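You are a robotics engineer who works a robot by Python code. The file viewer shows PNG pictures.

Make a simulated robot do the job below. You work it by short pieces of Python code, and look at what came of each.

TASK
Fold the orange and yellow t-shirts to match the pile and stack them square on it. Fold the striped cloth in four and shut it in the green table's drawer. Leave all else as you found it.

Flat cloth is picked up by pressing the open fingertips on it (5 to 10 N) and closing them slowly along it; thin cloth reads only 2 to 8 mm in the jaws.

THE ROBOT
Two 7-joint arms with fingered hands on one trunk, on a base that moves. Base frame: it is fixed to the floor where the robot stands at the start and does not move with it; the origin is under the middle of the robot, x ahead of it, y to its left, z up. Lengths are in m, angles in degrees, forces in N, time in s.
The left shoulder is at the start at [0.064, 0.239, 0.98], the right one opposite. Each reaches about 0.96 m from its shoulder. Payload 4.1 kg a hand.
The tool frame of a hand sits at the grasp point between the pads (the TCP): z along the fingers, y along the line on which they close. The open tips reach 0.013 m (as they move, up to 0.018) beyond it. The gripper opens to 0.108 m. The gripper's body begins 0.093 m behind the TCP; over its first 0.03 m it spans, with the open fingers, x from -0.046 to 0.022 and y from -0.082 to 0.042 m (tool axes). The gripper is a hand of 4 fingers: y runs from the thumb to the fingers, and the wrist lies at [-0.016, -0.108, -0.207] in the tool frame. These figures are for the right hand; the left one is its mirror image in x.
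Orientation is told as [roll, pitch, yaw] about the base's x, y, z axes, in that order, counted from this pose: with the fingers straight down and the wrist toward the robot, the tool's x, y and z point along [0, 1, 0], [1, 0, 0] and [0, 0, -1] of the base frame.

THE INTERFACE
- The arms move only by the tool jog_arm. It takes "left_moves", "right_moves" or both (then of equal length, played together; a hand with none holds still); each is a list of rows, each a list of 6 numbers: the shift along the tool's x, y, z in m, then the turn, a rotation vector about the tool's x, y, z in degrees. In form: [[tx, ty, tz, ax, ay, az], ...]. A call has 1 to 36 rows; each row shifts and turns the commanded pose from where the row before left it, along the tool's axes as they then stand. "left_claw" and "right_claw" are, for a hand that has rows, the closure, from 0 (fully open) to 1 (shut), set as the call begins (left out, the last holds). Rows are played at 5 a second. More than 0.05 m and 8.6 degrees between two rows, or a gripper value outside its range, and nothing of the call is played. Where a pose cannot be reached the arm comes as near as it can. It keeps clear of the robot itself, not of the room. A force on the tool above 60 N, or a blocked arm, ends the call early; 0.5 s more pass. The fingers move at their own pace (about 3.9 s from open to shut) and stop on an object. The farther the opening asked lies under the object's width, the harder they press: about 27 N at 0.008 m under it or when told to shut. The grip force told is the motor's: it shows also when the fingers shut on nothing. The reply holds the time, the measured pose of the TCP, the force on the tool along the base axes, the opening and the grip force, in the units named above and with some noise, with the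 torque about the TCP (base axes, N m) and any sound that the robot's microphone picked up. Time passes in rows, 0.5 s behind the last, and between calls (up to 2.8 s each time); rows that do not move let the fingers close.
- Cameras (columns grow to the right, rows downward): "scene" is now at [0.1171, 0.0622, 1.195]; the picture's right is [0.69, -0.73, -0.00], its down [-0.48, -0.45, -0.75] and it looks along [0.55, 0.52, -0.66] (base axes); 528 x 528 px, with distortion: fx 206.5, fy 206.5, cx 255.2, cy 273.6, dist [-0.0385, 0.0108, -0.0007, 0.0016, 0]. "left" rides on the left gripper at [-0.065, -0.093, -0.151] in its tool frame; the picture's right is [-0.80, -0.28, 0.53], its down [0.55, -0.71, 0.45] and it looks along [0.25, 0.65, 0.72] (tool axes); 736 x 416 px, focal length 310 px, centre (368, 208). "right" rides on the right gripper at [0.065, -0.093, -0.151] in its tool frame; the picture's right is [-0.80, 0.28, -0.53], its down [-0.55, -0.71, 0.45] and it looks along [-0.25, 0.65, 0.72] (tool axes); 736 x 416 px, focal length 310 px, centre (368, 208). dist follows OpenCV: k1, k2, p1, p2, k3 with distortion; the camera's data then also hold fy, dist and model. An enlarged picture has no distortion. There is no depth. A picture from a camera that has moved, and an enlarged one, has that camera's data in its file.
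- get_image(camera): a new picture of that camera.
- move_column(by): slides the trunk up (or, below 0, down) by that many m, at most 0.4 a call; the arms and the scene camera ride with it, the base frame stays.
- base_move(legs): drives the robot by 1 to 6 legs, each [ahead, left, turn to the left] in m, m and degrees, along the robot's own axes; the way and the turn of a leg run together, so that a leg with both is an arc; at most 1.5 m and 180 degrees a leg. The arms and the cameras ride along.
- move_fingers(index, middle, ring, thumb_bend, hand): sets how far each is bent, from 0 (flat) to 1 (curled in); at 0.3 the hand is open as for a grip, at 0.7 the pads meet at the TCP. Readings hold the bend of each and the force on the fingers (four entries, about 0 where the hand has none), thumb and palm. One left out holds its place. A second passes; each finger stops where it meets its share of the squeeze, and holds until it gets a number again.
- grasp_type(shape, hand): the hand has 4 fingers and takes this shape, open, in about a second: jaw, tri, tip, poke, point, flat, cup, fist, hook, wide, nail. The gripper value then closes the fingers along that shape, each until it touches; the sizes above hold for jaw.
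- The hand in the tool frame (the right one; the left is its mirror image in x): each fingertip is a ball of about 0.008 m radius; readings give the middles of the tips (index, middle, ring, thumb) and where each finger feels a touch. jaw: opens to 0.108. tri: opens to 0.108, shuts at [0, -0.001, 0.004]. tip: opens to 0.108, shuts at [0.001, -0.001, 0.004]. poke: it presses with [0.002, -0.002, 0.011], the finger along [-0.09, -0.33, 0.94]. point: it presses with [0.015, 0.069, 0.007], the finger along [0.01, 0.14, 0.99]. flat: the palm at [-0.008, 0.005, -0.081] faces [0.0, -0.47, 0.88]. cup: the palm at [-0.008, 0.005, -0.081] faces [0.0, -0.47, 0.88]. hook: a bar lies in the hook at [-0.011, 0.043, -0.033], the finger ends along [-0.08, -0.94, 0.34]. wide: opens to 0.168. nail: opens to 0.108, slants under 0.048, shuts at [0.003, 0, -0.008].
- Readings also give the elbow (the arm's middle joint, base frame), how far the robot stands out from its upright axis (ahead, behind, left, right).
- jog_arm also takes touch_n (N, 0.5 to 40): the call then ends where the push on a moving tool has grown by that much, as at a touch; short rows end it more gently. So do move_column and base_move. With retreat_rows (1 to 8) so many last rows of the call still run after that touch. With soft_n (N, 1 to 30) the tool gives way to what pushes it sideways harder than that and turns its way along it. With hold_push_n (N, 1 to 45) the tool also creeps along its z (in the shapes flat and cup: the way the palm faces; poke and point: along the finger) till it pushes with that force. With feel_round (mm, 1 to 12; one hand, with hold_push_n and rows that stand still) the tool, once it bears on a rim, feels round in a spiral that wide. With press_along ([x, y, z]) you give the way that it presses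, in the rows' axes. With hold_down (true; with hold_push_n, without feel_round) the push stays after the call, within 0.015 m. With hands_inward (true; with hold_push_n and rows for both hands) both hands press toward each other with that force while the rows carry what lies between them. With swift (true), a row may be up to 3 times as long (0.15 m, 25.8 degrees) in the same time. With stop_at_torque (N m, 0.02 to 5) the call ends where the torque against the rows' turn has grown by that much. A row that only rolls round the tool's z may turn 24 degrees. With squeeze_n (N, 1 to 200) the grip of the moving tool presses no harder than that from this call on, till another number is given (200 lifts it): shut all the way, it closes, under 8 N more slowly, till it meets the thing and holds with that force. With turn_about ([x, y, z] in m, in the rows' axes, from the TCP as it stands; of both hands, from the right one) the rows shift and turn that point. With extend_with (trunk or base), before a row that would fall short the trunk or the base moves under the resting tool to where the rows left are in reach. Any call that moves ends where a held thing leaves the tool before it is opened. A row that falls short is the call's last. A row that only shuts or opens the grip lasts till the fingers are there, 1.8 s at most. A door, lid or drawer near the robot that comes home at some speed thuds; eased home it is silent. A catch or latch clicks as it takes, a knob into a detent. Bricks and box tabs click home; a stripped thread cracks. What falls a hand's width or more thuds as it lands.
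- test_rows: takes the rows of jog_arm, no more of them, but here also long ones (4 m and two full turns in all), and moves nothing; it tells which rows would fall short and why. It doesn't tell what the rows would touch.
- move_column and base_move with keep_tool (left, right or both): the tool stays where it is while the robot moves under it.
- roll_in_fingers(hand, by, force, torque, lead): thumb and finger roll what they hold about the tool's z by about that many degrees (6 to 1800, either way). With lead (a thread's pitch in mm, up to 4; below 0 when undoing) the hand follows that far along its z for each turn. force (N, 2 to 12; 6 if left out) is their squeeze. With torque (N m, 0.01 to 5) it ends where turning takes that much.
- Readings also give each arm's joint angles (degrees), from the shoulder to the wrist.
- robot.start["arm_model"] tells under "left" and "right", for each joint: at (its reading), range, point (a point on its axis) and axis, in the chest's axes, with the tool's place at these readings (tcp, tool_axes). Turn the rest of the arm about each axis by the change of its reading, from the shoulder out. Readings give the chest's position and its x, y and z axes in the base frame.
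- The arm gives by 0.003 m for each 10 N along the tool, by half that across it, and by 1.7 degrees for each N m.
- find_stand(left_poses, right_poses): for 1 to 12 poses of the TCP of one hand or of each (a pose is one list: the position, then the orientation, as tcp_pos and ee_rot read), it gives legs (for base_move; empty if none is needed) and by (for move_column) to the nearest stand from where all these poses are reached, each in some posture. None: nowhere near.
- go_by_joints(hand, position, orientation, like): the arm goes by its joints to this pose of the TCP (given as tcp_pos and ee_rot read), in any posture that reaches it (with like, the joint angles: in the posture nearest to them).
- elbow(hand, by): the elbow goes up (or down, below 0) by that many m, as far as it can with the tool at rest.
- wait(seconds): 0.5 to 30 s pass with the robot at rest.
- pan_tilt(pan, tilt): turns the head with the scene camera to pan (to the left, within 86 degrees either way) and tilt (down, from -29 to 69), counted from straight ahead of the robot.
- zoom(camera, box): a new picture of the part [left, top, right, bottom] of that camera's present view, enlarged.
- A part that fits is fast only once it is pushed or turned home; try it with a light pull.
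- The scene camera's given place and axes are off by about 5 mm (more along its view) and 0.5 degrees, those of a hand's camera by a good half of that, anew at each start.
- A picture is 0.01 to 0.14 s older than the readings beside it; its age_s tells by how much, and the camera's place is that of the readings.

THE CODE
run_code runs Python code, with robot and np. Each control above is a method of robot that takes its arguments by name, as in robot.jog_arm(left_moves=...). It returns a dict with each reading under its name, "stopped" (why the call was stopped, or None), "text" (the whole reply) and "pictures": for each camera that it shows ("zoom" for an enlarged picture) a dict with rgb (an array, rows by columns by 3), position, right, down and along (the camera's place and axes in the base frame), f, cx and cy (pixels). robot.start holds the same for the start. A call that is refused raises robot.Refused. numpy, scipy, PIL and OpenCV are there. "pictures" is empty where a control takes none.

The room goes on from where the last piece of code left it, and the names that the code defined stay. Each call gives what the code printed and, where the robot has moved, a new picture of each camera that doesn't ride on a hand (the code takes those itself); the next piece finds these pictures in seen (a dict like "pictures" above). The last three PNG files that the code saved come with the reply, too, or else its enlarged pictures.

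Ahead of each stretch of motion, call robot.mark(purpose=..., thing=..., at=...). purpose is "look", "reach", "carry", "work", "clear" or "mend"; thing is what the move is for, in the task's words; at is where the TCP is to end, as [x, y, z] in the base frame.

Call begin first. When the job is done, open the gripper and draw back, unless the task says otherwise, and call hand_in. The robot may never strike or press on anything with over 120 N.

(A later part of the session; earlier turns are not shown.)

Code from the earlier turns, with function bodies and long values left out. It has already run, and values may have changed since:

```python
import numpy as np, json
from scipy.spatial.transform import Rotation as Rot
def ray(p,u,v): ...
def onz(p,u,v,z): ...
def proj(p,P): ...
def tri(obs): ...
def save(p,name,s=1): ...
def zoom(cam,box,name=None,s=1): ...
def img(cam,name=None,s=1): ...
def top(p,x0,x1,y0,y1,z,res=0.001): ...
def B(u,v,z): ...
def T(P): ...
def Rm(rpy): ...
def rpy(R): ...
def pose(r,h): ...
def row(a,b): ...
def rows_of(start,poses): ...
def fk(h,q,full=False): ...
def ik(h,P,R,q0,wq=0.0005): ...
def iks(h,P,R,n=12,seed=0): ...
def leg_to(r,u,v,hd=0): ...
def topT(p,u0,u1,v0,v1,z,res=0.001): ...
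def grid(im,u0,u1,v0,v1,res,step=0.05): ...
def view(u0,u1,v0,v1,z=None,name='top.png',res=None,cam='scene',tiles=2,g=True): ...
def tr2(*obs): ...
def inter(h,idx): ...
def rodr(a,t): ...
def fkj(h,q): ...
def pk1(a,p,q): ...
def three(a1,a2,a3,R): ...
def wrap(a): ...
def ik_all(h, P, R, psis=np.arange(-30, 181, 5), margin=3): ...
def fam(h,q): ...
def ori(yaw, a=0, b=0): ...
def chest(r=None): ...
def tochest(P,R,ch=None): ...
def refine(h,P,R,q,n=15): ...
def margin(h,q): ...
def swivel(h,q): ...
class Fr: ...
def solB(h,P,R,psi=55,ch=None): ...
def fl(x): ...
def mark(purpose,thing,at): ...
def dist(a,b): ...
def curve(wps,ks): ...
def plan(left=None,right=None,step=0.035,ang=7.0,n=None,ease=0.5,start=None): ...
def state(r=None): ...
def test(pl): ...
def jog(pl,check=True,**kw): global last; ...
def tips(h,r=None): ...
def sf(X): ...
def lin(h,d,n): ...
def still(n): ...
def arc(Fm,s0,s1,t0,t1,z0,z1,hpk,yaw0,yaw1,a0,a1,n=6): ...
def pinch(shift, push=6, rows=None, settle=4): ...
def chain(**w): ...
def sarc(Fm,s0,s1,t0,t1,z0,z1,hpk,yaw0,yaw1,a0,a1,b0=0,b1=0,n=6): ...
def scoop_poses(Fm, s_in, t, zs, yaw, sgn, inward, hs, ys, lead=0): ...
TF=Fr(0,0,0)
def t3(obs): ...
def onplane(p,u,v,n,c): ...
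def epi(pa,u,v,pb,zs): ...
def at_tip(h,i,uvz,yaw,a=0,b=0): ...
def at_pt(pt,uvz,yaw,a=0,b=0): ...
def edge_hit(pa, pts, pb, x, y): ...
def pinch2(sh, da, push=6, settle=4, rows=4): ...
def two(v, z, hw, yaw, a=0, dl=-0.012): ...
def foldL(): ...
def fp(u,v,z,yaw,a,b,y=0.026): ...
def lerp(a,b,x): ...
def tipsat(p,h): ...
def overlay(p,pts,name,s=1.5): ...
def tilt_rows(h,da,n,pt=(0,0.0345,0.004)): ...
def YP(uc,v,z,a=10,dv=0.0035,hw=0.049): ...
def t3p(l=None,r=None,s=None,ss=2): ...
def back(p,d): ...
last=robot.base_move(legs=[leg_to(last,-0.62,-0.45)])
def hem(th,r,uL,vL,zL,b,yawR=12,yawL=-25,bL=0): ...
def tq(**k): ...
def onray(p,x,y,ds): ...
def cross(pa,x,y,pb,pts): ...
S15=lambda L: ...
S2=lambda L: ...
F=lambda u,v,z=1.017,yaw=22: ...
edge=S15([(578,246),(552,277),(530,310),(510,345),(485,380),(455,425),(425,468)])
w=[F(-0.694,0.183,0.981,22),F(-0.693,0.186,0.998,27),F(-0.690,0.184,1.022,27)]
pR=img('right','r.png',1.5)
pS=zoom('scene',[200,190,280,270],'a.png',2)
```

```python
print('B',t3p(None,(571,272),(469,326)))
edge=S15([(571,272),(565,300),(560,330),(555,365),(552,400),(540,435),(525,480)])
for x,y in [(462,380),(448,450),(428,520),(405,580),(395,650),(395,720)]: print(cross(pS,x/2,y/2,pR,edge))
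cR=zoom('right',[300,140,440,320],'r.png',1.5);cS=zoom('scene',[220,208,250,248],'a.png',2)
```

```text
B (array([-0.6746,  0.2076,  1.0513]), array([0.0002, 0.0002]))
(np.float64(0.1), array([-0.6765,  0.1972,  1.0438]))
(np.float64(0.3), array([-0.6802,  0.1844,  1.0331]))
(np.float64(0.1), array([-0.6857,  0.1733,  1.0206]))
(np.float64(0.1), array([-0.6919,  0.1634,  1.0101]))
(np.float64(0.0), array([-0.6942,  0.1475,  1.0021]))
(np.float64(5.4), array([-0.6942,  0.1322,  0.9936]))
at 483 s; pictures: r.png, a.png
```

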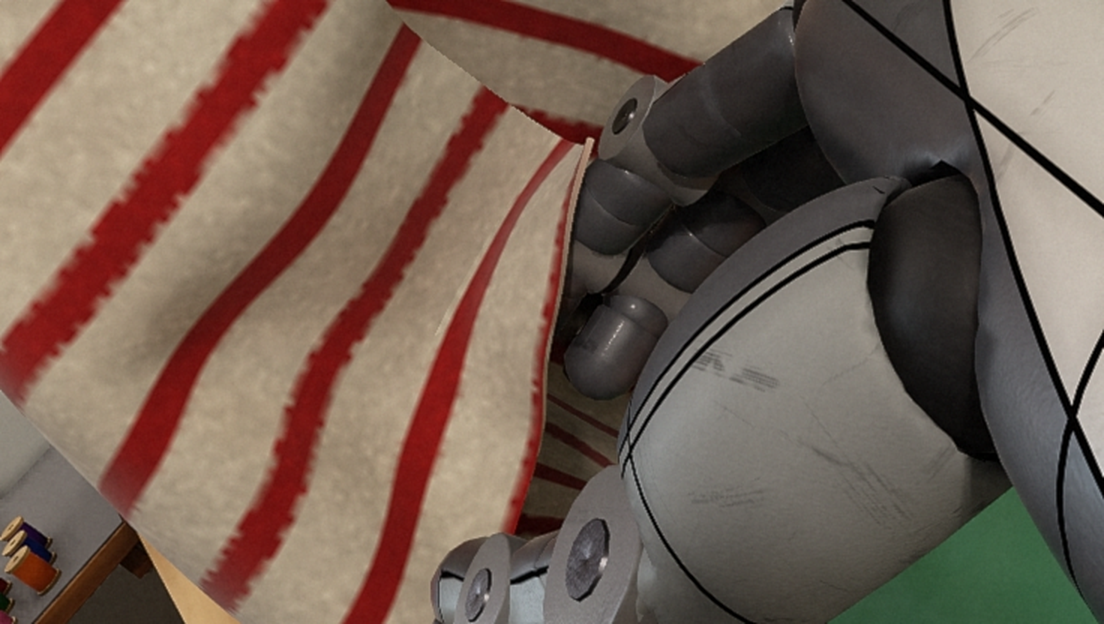

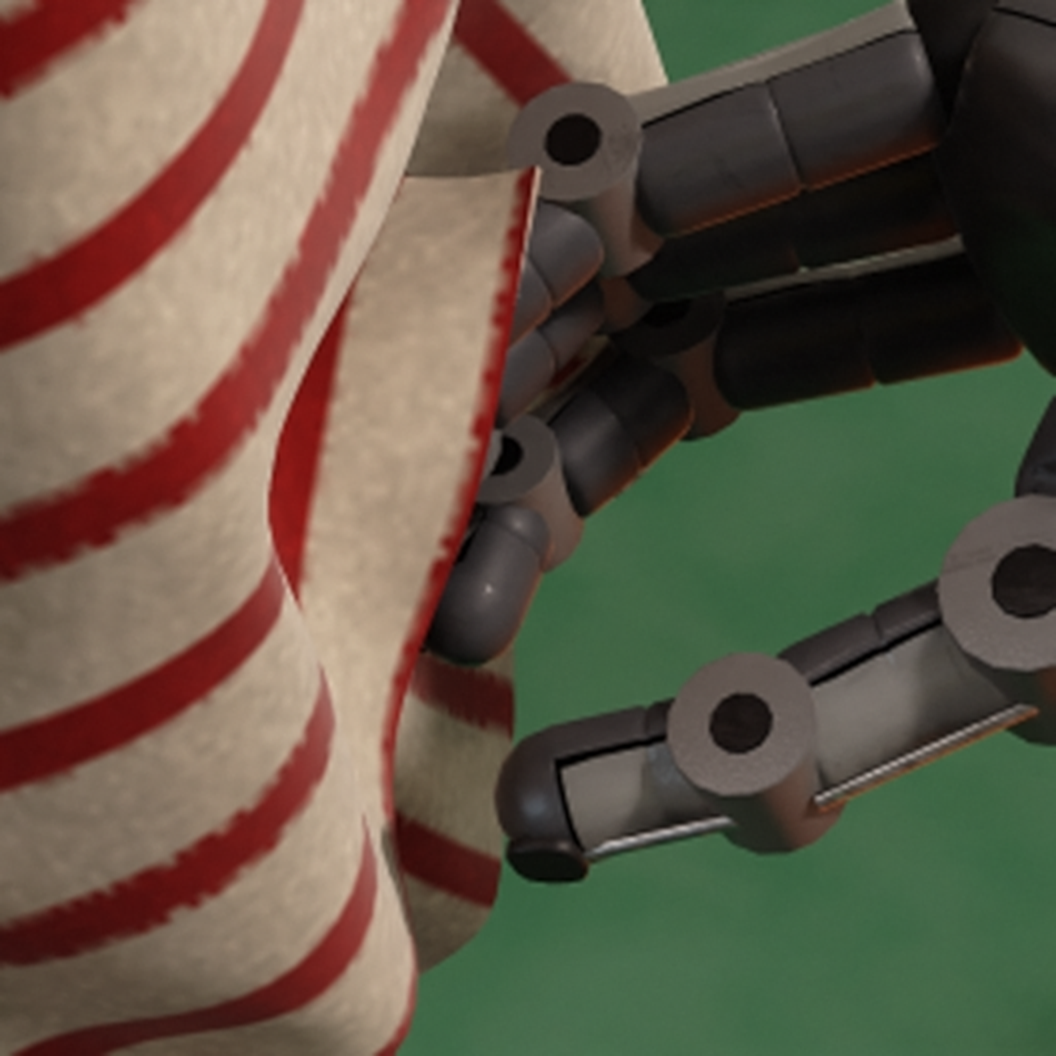

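```python
P0,R0=pose(last,'right');pt=np.array([0.009,0.027,0.004]);X=P0+R0@pt
w=[]
for k in (1,2,3):
    Rk=R0@Rot.from_euler('z',15*k,degrees=True).as_matrix();w.append((X+R0[:,2]*0.002*k-Rk@pt,Rk))
mark('mend','striped cloth',w[-1])
jog(plan(right=w,ang=6.5,ease=0.4))
print(tips('right').round(4))
pR=img('right','r.png',1.5);pS=zoom('scene',[200,190,280,270],'a.png',2);cR=zoom('right',[280,160,440,330],'l.png',1.5)
```

```text
8 rows: ok
L uvz [-0.7001  0.1899  1.2827] yaw -72 a -5 F [2.0, -1.3, 0.1] w 0.0 gf 27.0 ff [0.0, 0.0, 0.0, 0.0, 0.1, 0.0] q [68, 39, -19, 98, 95, -95, -1]
R uvz [-0.6839  0.1562  1.0416] yaw 14 a 40 F [-1.3, -0.2, 2.2] w 0.0365 gf 0.2 ff [0.0, 0.1, 0.0, 0.0, 0.0, 0.1] q [66, 44, -74, 105, 91, -30, 97]
t 484.9 stopped None {"right joints allow a turn about the tool's z of": [110.0, -140.0]} chest z 1.2988
[[-0.6961  0.1783  1.0304]
 [-0.6876  0.1696  1.0156]
 [-0.676   0.1608  1.0048]
 [-0.6806  0.1332  1.0574]]
at 486 s; pictures: scene, r.png, a.png, l.png
```

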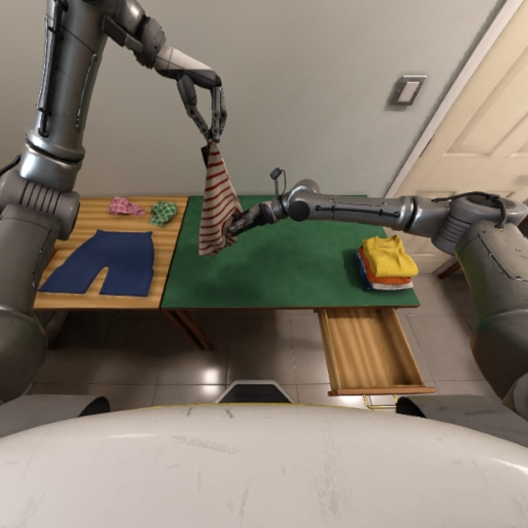

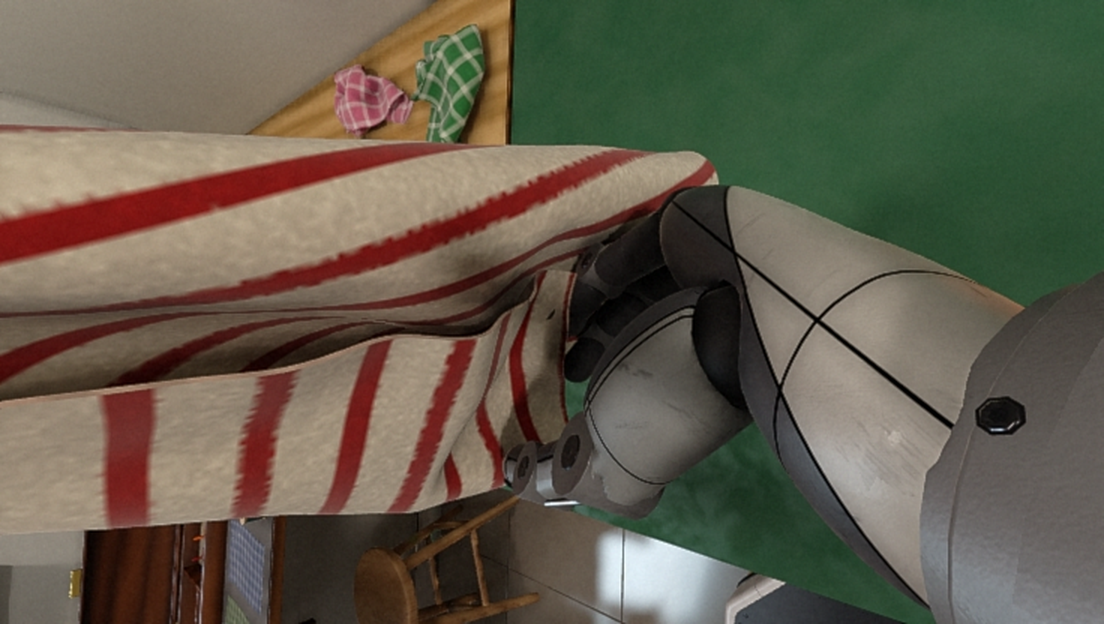

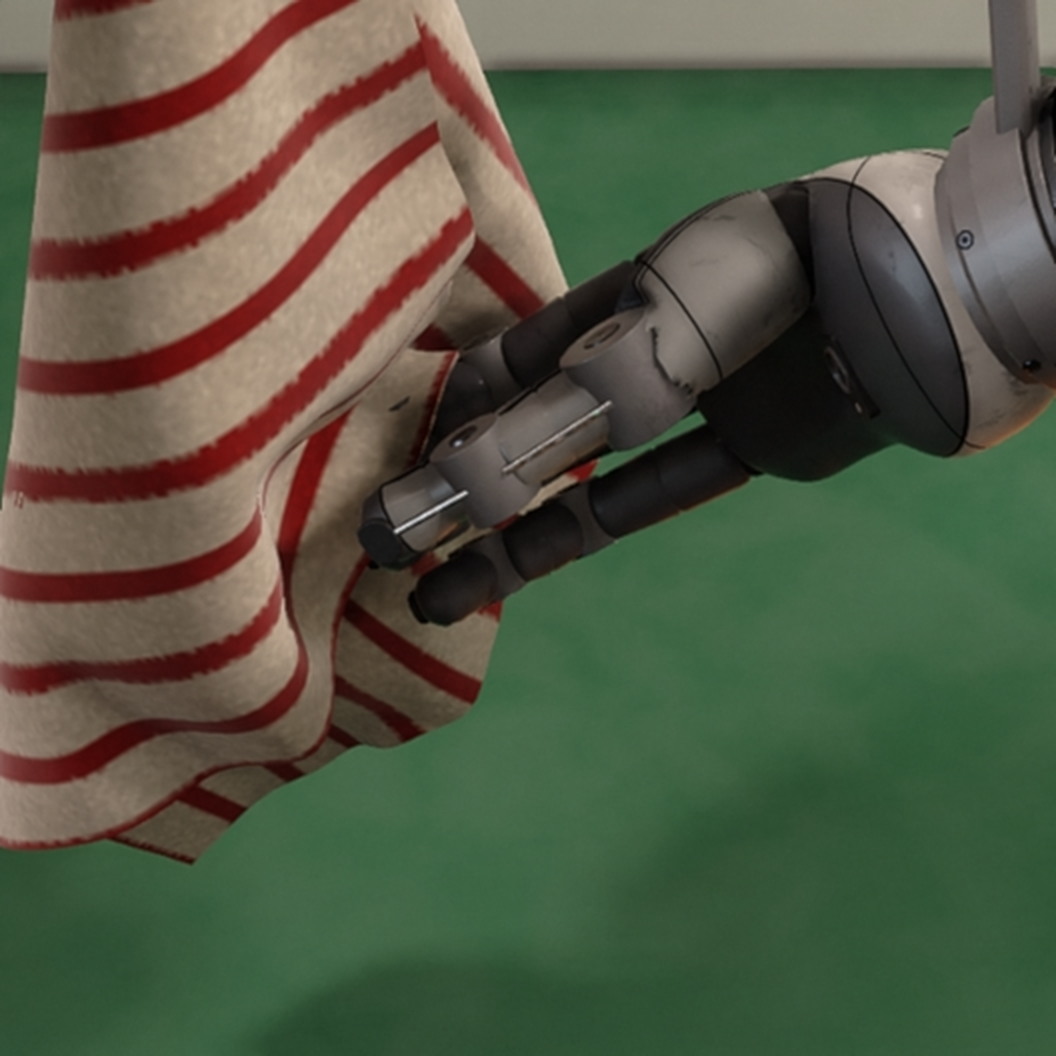

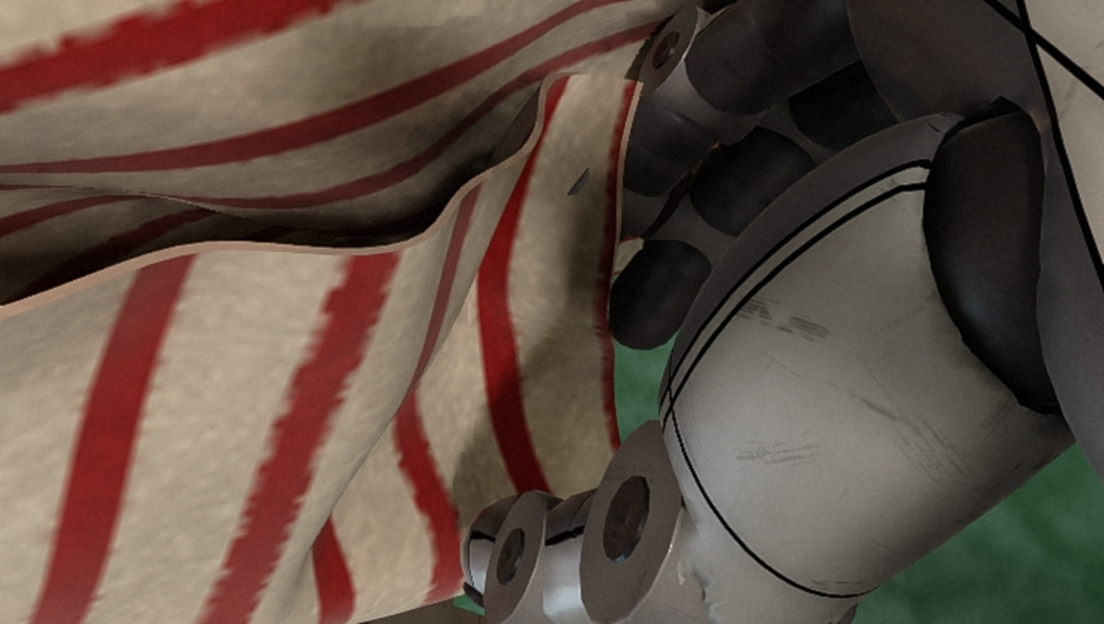

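```python
P0,R0=pose(last,'right')
edge=S15([(640,82),(626,130),(620,190),(612,270),(610,330),(614,400),(620,450)])
for x,y in [(455,354),(444,385),(428,435),(415,462),(360,570),(342,610)]:
    e,X=cross(pS,x/2,y/2,cR,edge);print(e,X,(R0.T@(B(*X)-P0)).round(4))
s14=S15([(562,80),(530,170),(495,270),(497,350),(512,430),(535,490)])
for x,y in [(335,425),(305,480),(288,545)]:
    e,X=cross(pS,x/2,y/2,cR,s14);print('s14',e,X,(R0.T@(B(*X)-P0)).round(4))
e=t3([(pS,200,202),(cR,580/1.5,182/1.5)]);print('dip',e,(R0.T@(B(*e[0])-P0)).round(4))
print(last['right_fingertips'])
```

```text
19.4 [-0.6794  0.2127  1.0377] [ 0.0243  0.0436 -0.0271]
6.1 [-0.6829  0.2125  1.0281] [ 0.0189  0.0503 -0.0216]
0.2 [-0.6864  0.1967  1.026 ] [ 0.0108  0.0405 -0.0113]
0.2 [-0.6897  0.1913  1.0221] [ 0.0067  0.0397 -0.0051]
0.3 [-0.704   0.1711  1.0051] [-0.0095  0.0382  0.0201]
0.1 [-0.7087  0.1634  0.9991] [-0.0157  0.0373  0.0289]
s14 0.4 [-0.7124  0.2155  1.0124] [0.0226 0.068  0.0067]
s14 0.1 [-0.7165  0.1849  1.0224] [0.0158 0.0396 0.0209]
s14 0.2 [-0.719   0.1629  1.022 ] [0.0053 0.024  0.0325]
dip (array([-0.6906,  0.1949,  1.0355]), array([0.0022, 0.0022])) [ 0.0187  0.0338 -0.0092]
[[0.0089, 0.0258, 0.0039], [-0.0102, 0.0274, 0.0039], [-0.0279, 0.0257, 0.0002], [-0.002, -0.0279, 0.0031]]
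at 486 s; pictures: none, as the robot has not moved
```

```python
pts=[T(P0+R0@np.array(q)) for q in [(0.0089,0.0258,0.0039),(-0.0102,0.0274,0.0039),(0.005,0.019,0.004),(-0.006,0.0205,0.004),(0.007,0.019,0.008),(0.009,0.018,0.004)]]
overlay(cR,pts,'l.png',1.5);cS=zoom('scene',[218,212,248,242]);overlay(cS,pts,'a.png',2)
```

```text
at 487 s; pictures: l.png, a.png
```

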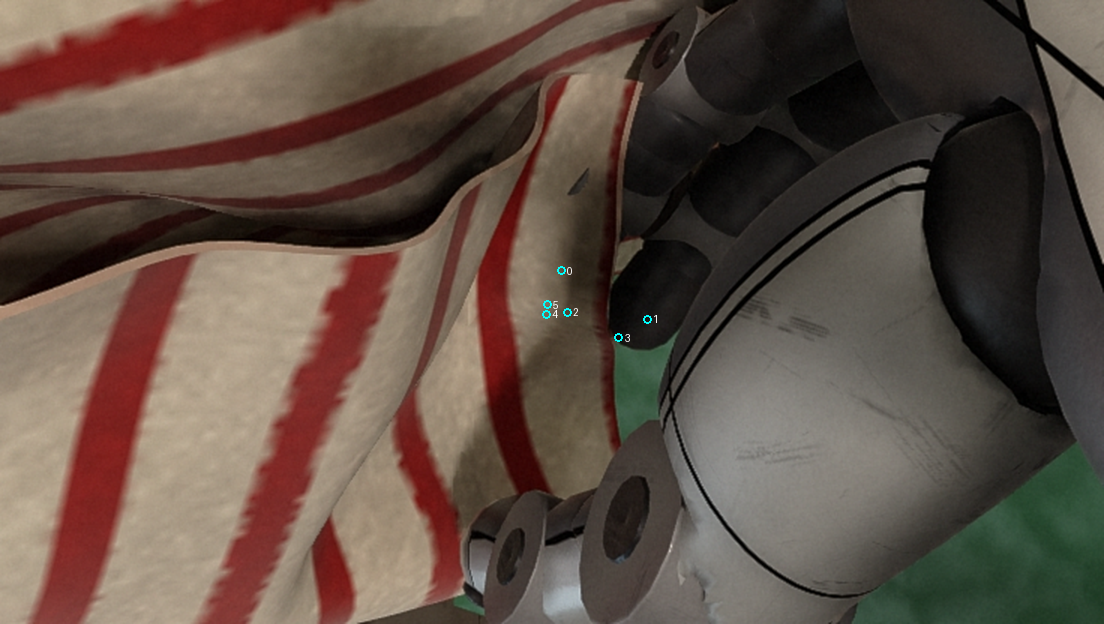

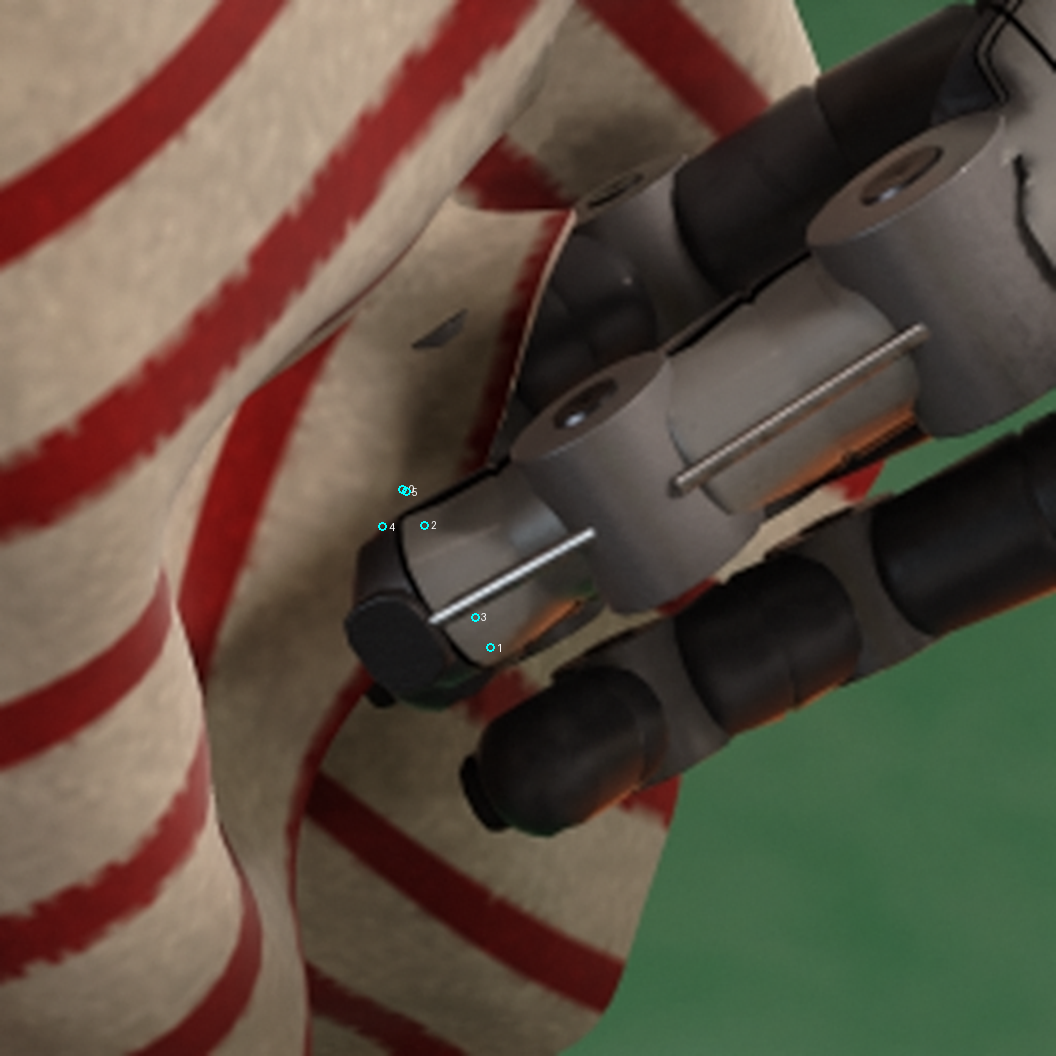

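```python
mark('mend','striped cloth',pose(last,'right'))
jog({'right_moves':[[0.0003,0.002,0.0003,0,0,0]]*5+still(4)},check=False,right_claw=1)
print(tips('right').round(4))
pR=img('right','r.png',1.5);pS=zoom('scene',[200,190,280,270],'a.png',2);cR=zoom('right',[280,160,440,330],'l.png',1.5)
```

```text
L uvz [-0.7     0.1899  1.2827] yaw -72 a -5 F [1.9, -1.4, 0.3] w 0.0 gf 26.6 ff [0.0, 0.0, 0.1, 0.0, 0.0, 0.0] q [68, 39, -19, 98, 95, -95, -1]
R uvz [-0.6878  0.1636  1.0362] yaw 14 a 40 F [-0.3, 0.4, 2.9] w 0.0 gf 27.1 ff [0.1, 0.0, 0.0, 0.0, 0.0, 0.0] q [66, 43, -74, 103, 92, -30, 95]
t 489.1 stopped None {'left_mean force': [2.01, -1.39, 0.28], 'right_mean force': [-0.25, 0.36, 2.88], "right joints allow a turn about the tool's z of": [110.0, -130.0]} chest z 1.2988
[[-0.6961  0.1692  1.0393]
 [-0.6822  0.1546  1.0299]
 [-0.675   0.1493  1.0154]
 [-0.6917  0.1602  1.0389]]
at 490 s; pictures: scene, r.png, a.png, l.png
```

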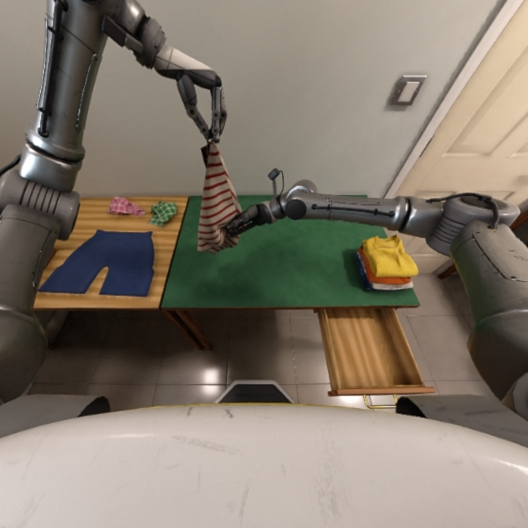

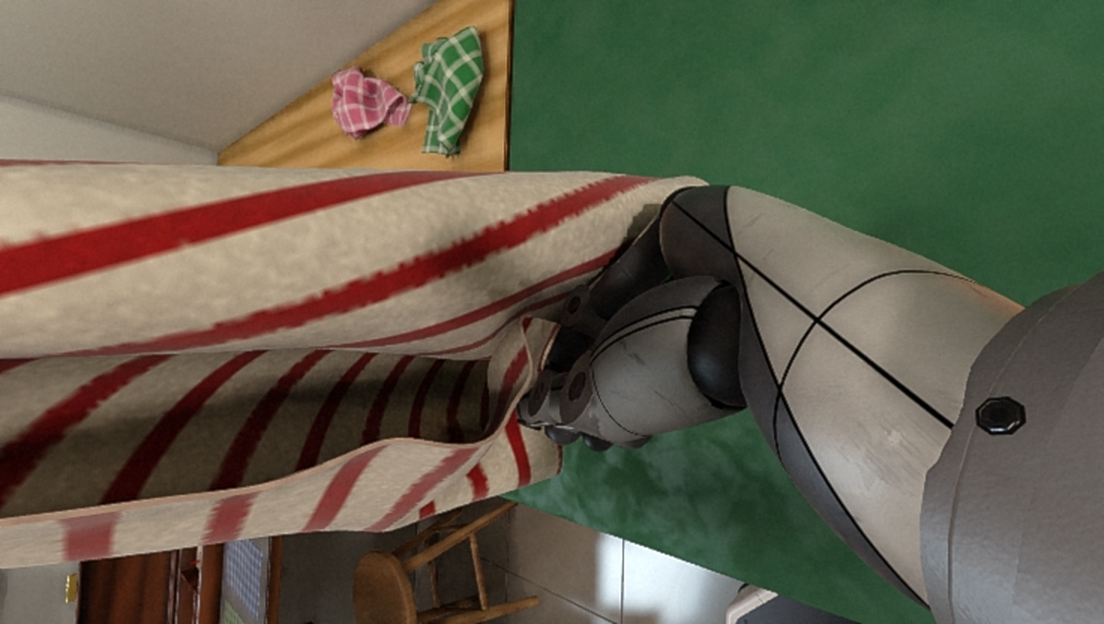

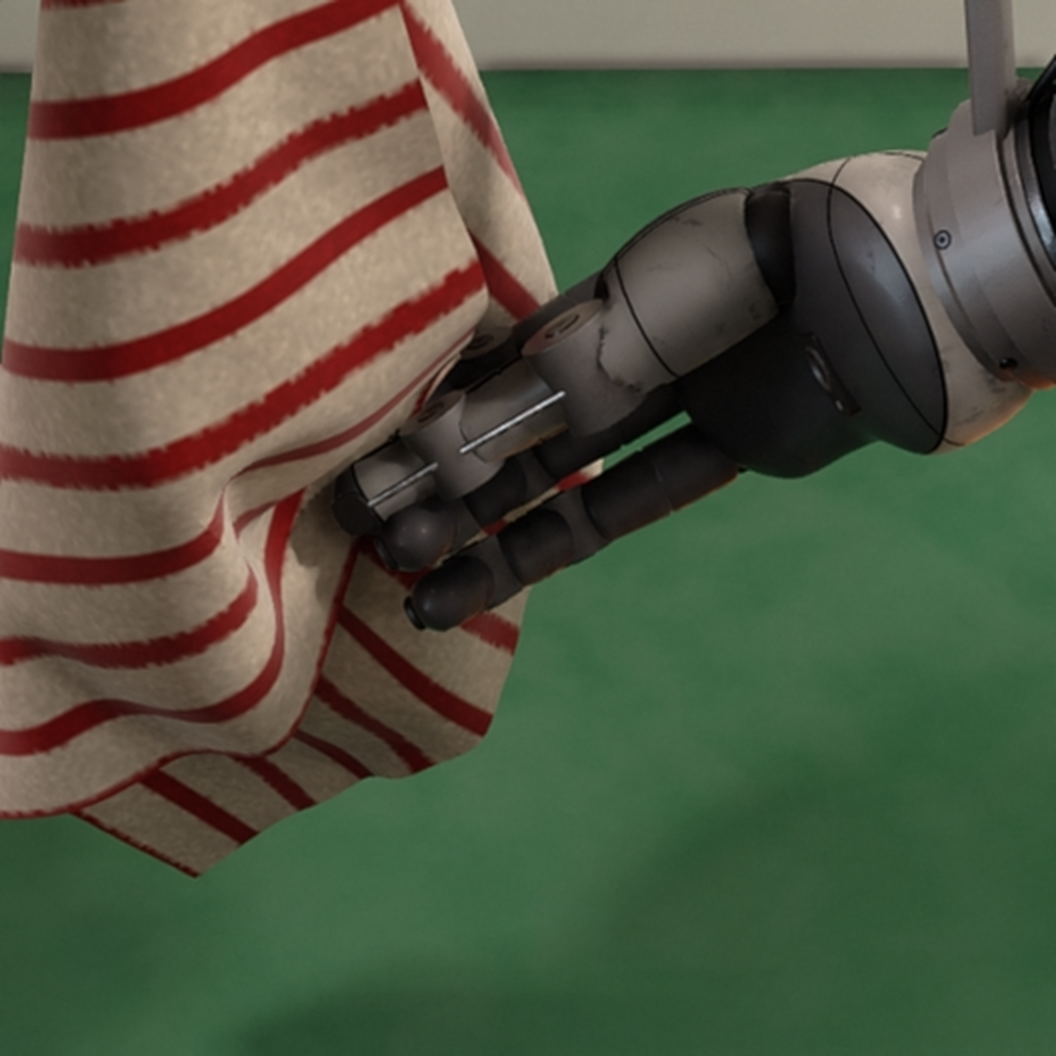

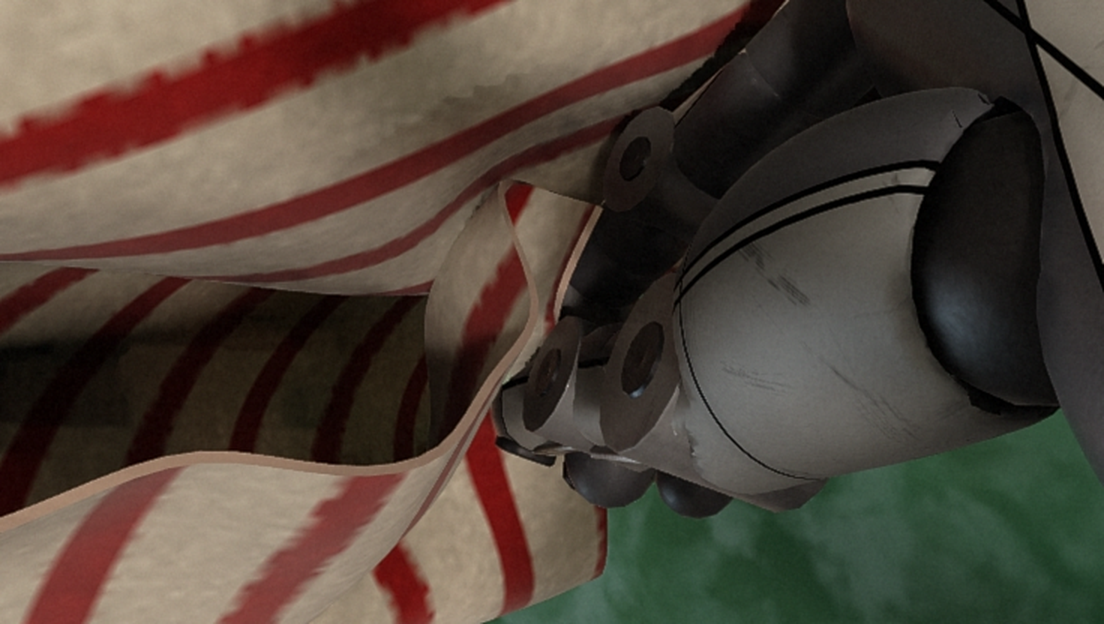

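```python
def hem2(th,r,uL,vL,zL,b,a,yawR,yawL,dv=0.0,bL=-10):
    return TF.pose(uL,vL,zL,yawL,-5,bL),TF.pose(uL+r*np.cos(np.radians(th)),vL+dv,zL-r*np.sin(np.radians(th)),yawR,a,b)
w=[hem2(72,0.252,-0.705,0.18,1.27,72,28,12,-58,-0.03),hem2(48,0.255,-0.72,0.155,1.235,68,12,10,-42,-0.015),hem2(22,0.258,-0.738,0.125,1.19,62,0,8,-30,-0.005),hem2(0,0.262,-0.745,0.10,1.16,55,-5,8,-25)]
print(chain(left=[x[0] for x in w],right=[x[1] for x in w]))
mark('carry','striped cloth',w[-1][1])
jog(plan(left=[x[0] for x in w],right=[x[1] for x in w],step=0.028,ang=6))
pL=img('left','l.png',1.5);pR=img('right','r.png',1.5);pS=zoom('scene',[160,140,360,340],'a.png',2)
```

```text
4 rows: ok
True
12 rows: ok
L uvz [-0.745   0.0999  1.1604] yaw -25 a -5 F [0.1, -1.0, -0.3] w 0.0 gf 26.8 ff [0.0, 0.0, 0.0, 0.1, 0.0, 0.0] q [43, 47, -25, 139, 56, -92, 53]
R uvz [-0.4828  0.1001  1.1605] yaw 8 a -5 F [-0.7, 2.0, 1.0] w 0.0 gf 27.2 ff [0.0, 0.1, 0.0, 0.0, 0.0, 0.1] q [42, 78, -53, 135, 48, -21, 96]
t 494.7 stopped None {"left joints allow a turn about the tool's z of": [230.0, -100.0], "right joints allow a turn about the tool's z of": [160.0, -350.0]} chest z 1.2985
at 496 s; pictures: scene, l.png, r.png, a.png
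```

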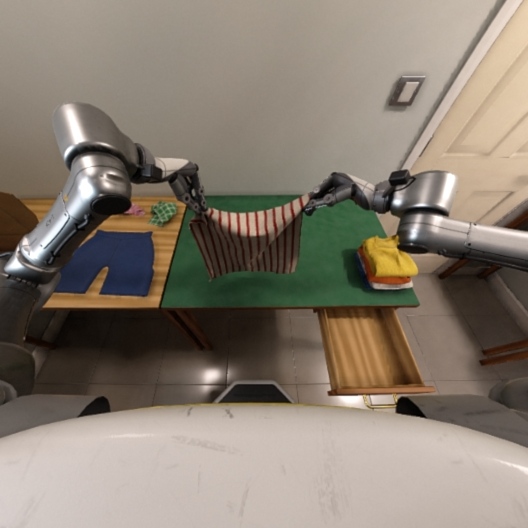

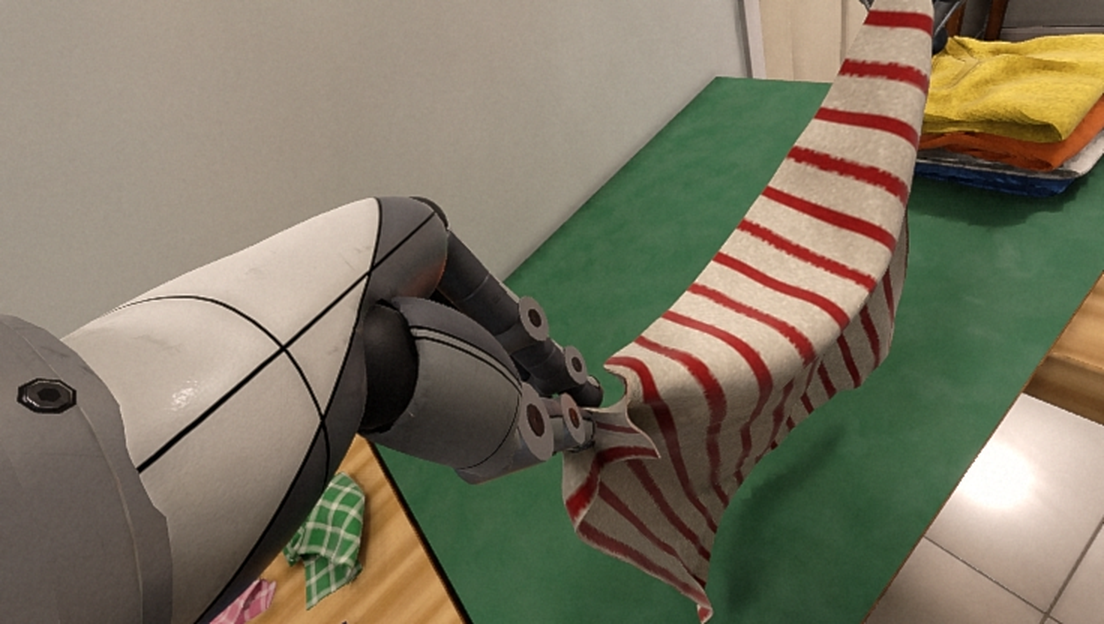

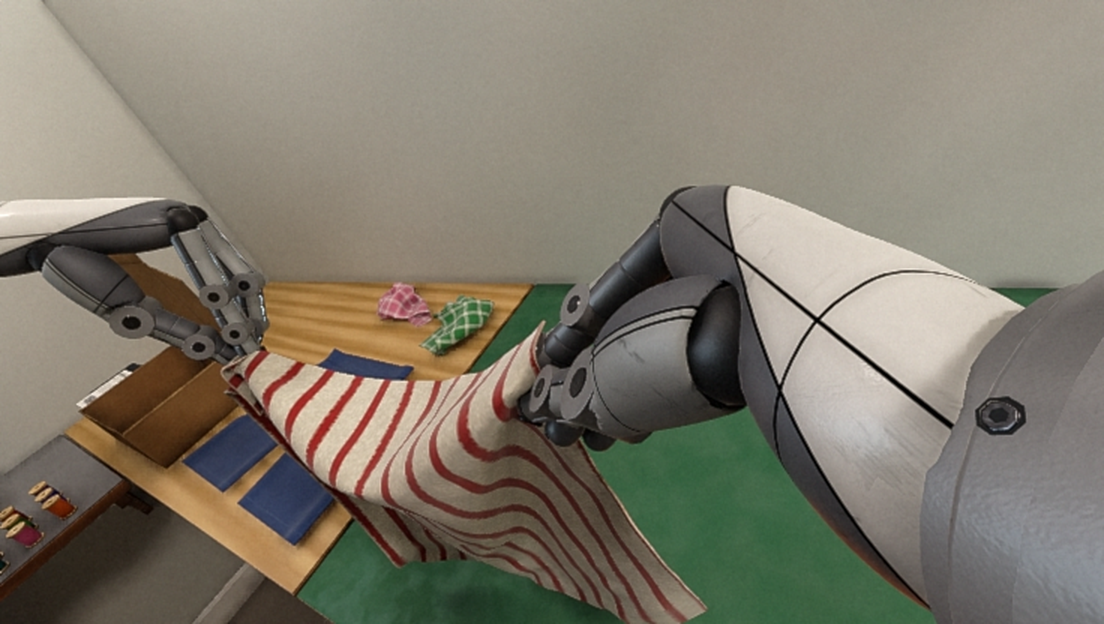

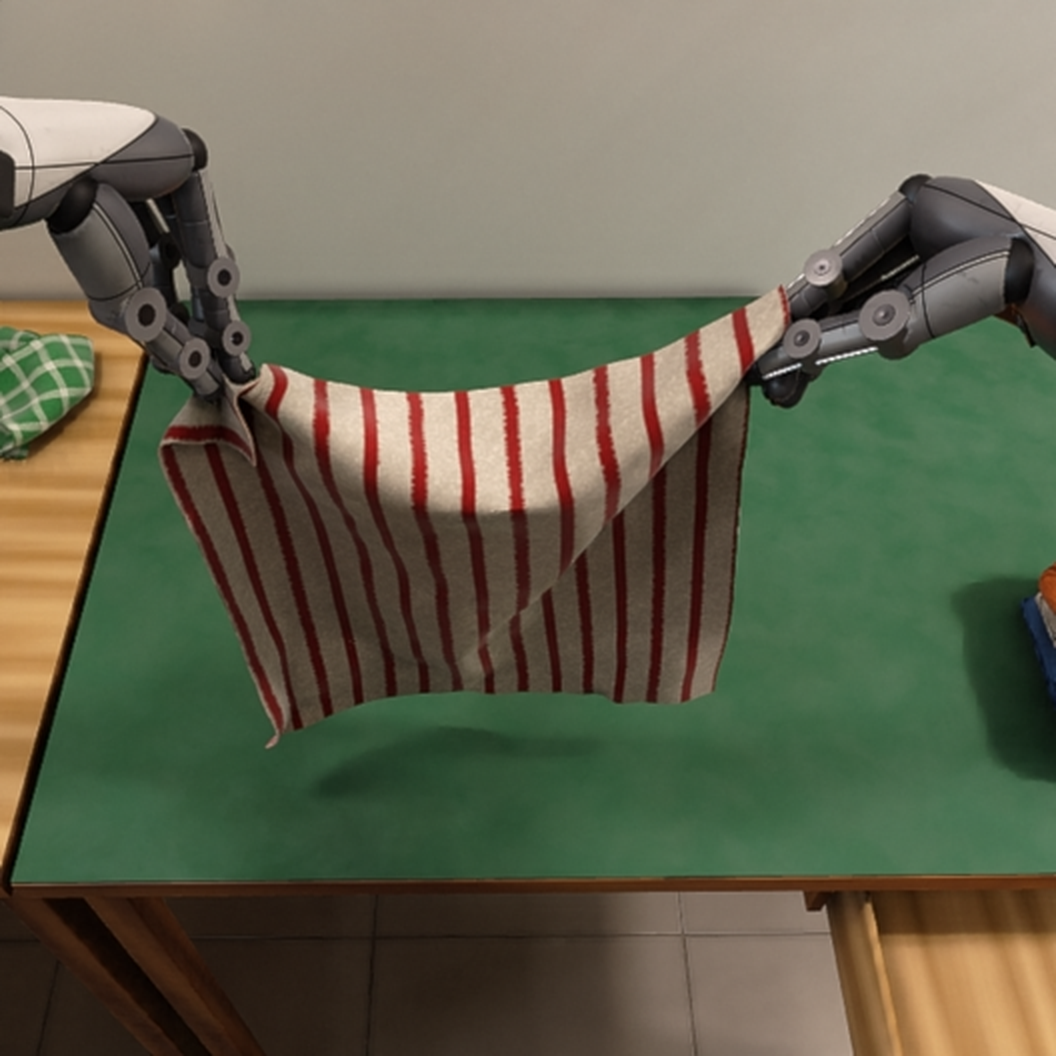

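```python
print('C',t3p(None,(707,607),(715,693)))
print('D',t3p((700,592),None,(280,735)))
print('B',t3p(None,(543,321),(783,286)))
print('A',t3p((660,457),None,(254,465)))
print('hem s8',t3p((766,191),None,(511,385)),t3p((741,223),None,(461,391)))
cS=zoom('scene',[180,195,240,255],'a.png',2)
print(tips('left').round(4),tips('right').round(4))
```

```text
C (array([-0.4644,  0.1391,  0.847 ]), array([0.0151, 0.0151]))
D (array([-0.7641,  0.0868,  0.86  ]), array([0.0062, 0.0062]))
B (array([-0.4822,  0.1182,  1.19  ]), array([0., 0.]))
A (array([-0.7318,  0.0684,  1.1298]), array([0.0016, 0.0016]))
hem s8 (array([-0.6075,  0.1001,  1.1527]), array([0.003, 0.003])) (array([-0.6312,  0.0963,  1.1538]), array([0.004, 0.004]))
[[-0.7328  0.0988  1.1581]
 [-0.7503  0.1035  1.1553]
 [-0.7684  0.1118  1.156 ]
 [-0.7461  0.0936  1.1559]] [[-0.4948  0.1039  1.1668]
 [-0.4754  0.0964  1.1508]
 [-0.4672  0.1049  1.1374]
 [-0.4868  0.0988  1.1604]]
at 498 s; pictures: a.png
```

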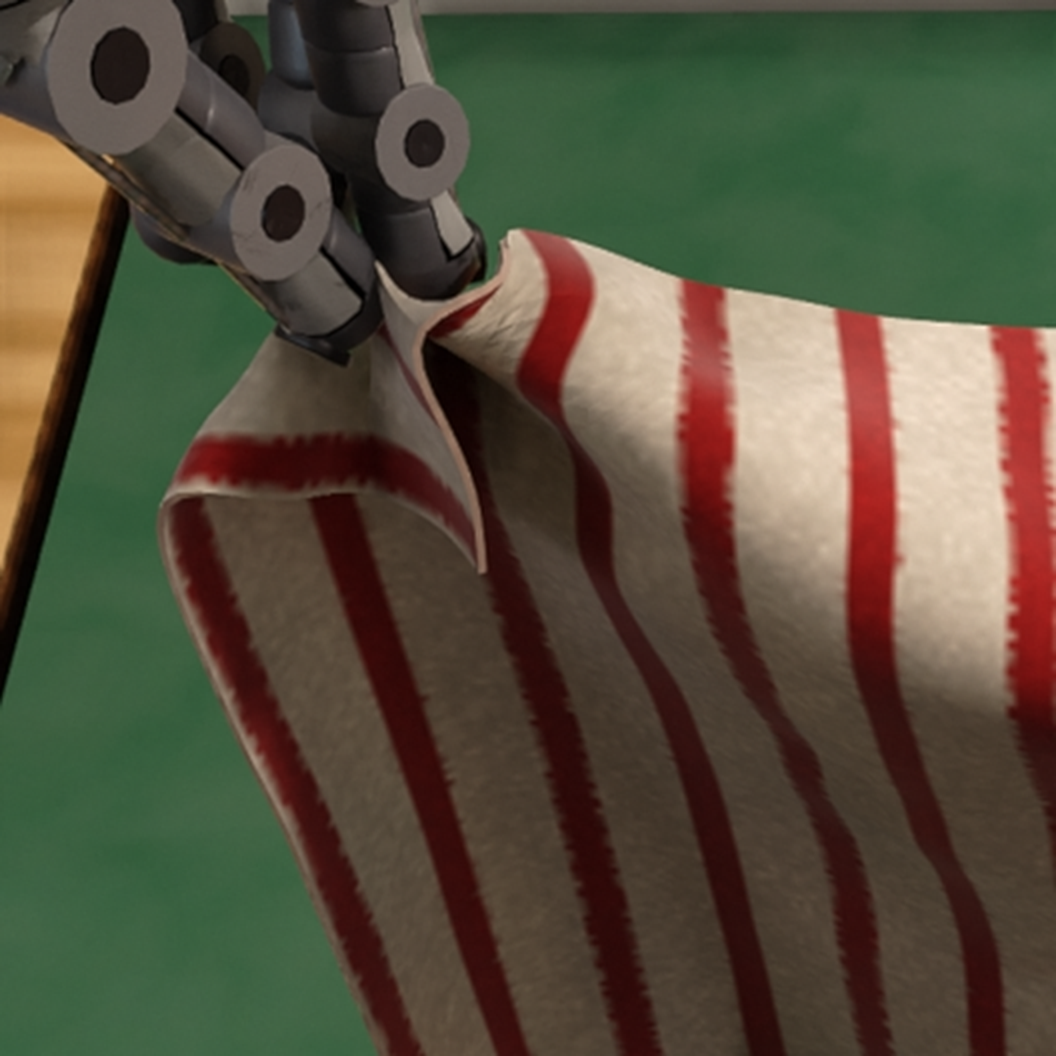

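```python
def C2(v,z,b=45,a=-5,aL=None,d=0.278,uL=-0.757,yL=-22,yR=6,dvR=0.0,dzR=0.0):
    return at_pt((0,0,0.004),(uL,v,z),yL,a if aL is None else aL,-8),at_pt((0.005,0,0.004),(uL+d,v+dvR,z+dzR),yR,a,b)
w=[C2(0.068,1.13,54,d=0.272),C2(0.078,1.098,52),C2(0.145,1.05,50),C2(0.225,0.985,48),C2(0.30,0.915,45)]
print(chain(left=[x[0] for x in w],right=[x[1] for x in w]))
mark('work','striped cloth',w[-1][1])
jog(plan(left=[x[0] for x in w],right=[x[1] for x in w],step=0.022,ang=6))
pL=img('left','l.png',1.5);pR=img('right','r.png',1.5);pS=zoom('scene',[180,170,330,320],'a.png',2)
```

```text
5 rows: ok
True
20 rows: ok
L uvz [-0.7582  0.2997  0.9191] yaw -22 a -5 F [2.2, 0.2, -0.7] w 0.0 gf 26.8 ff [0.0, 0.0, 0.1, 0.0, 0.0, 0.0] q [36, 24, -26, 89, 35, -65, 17]
R uvz [-0.4713  0.3007  0.9137] yaw 6 a -5 F [-1.6, 0.7, 1.2] w 0.0 gf 26.7 ff [0.1, 0.1, 0.0, 0.0, 0.0, 0.1] q [59, 50, -87, 82, 58, 0, 74]
t 502.4 stopped None {"left joints allow a turn about the tool's z of": [80.0, -140.0], "right joints allow a turn about the tool's z of": [130.0, -50.0]} chest z 1.2996
at 502 s; pictures: scene, l.png, r.png, a.png
```

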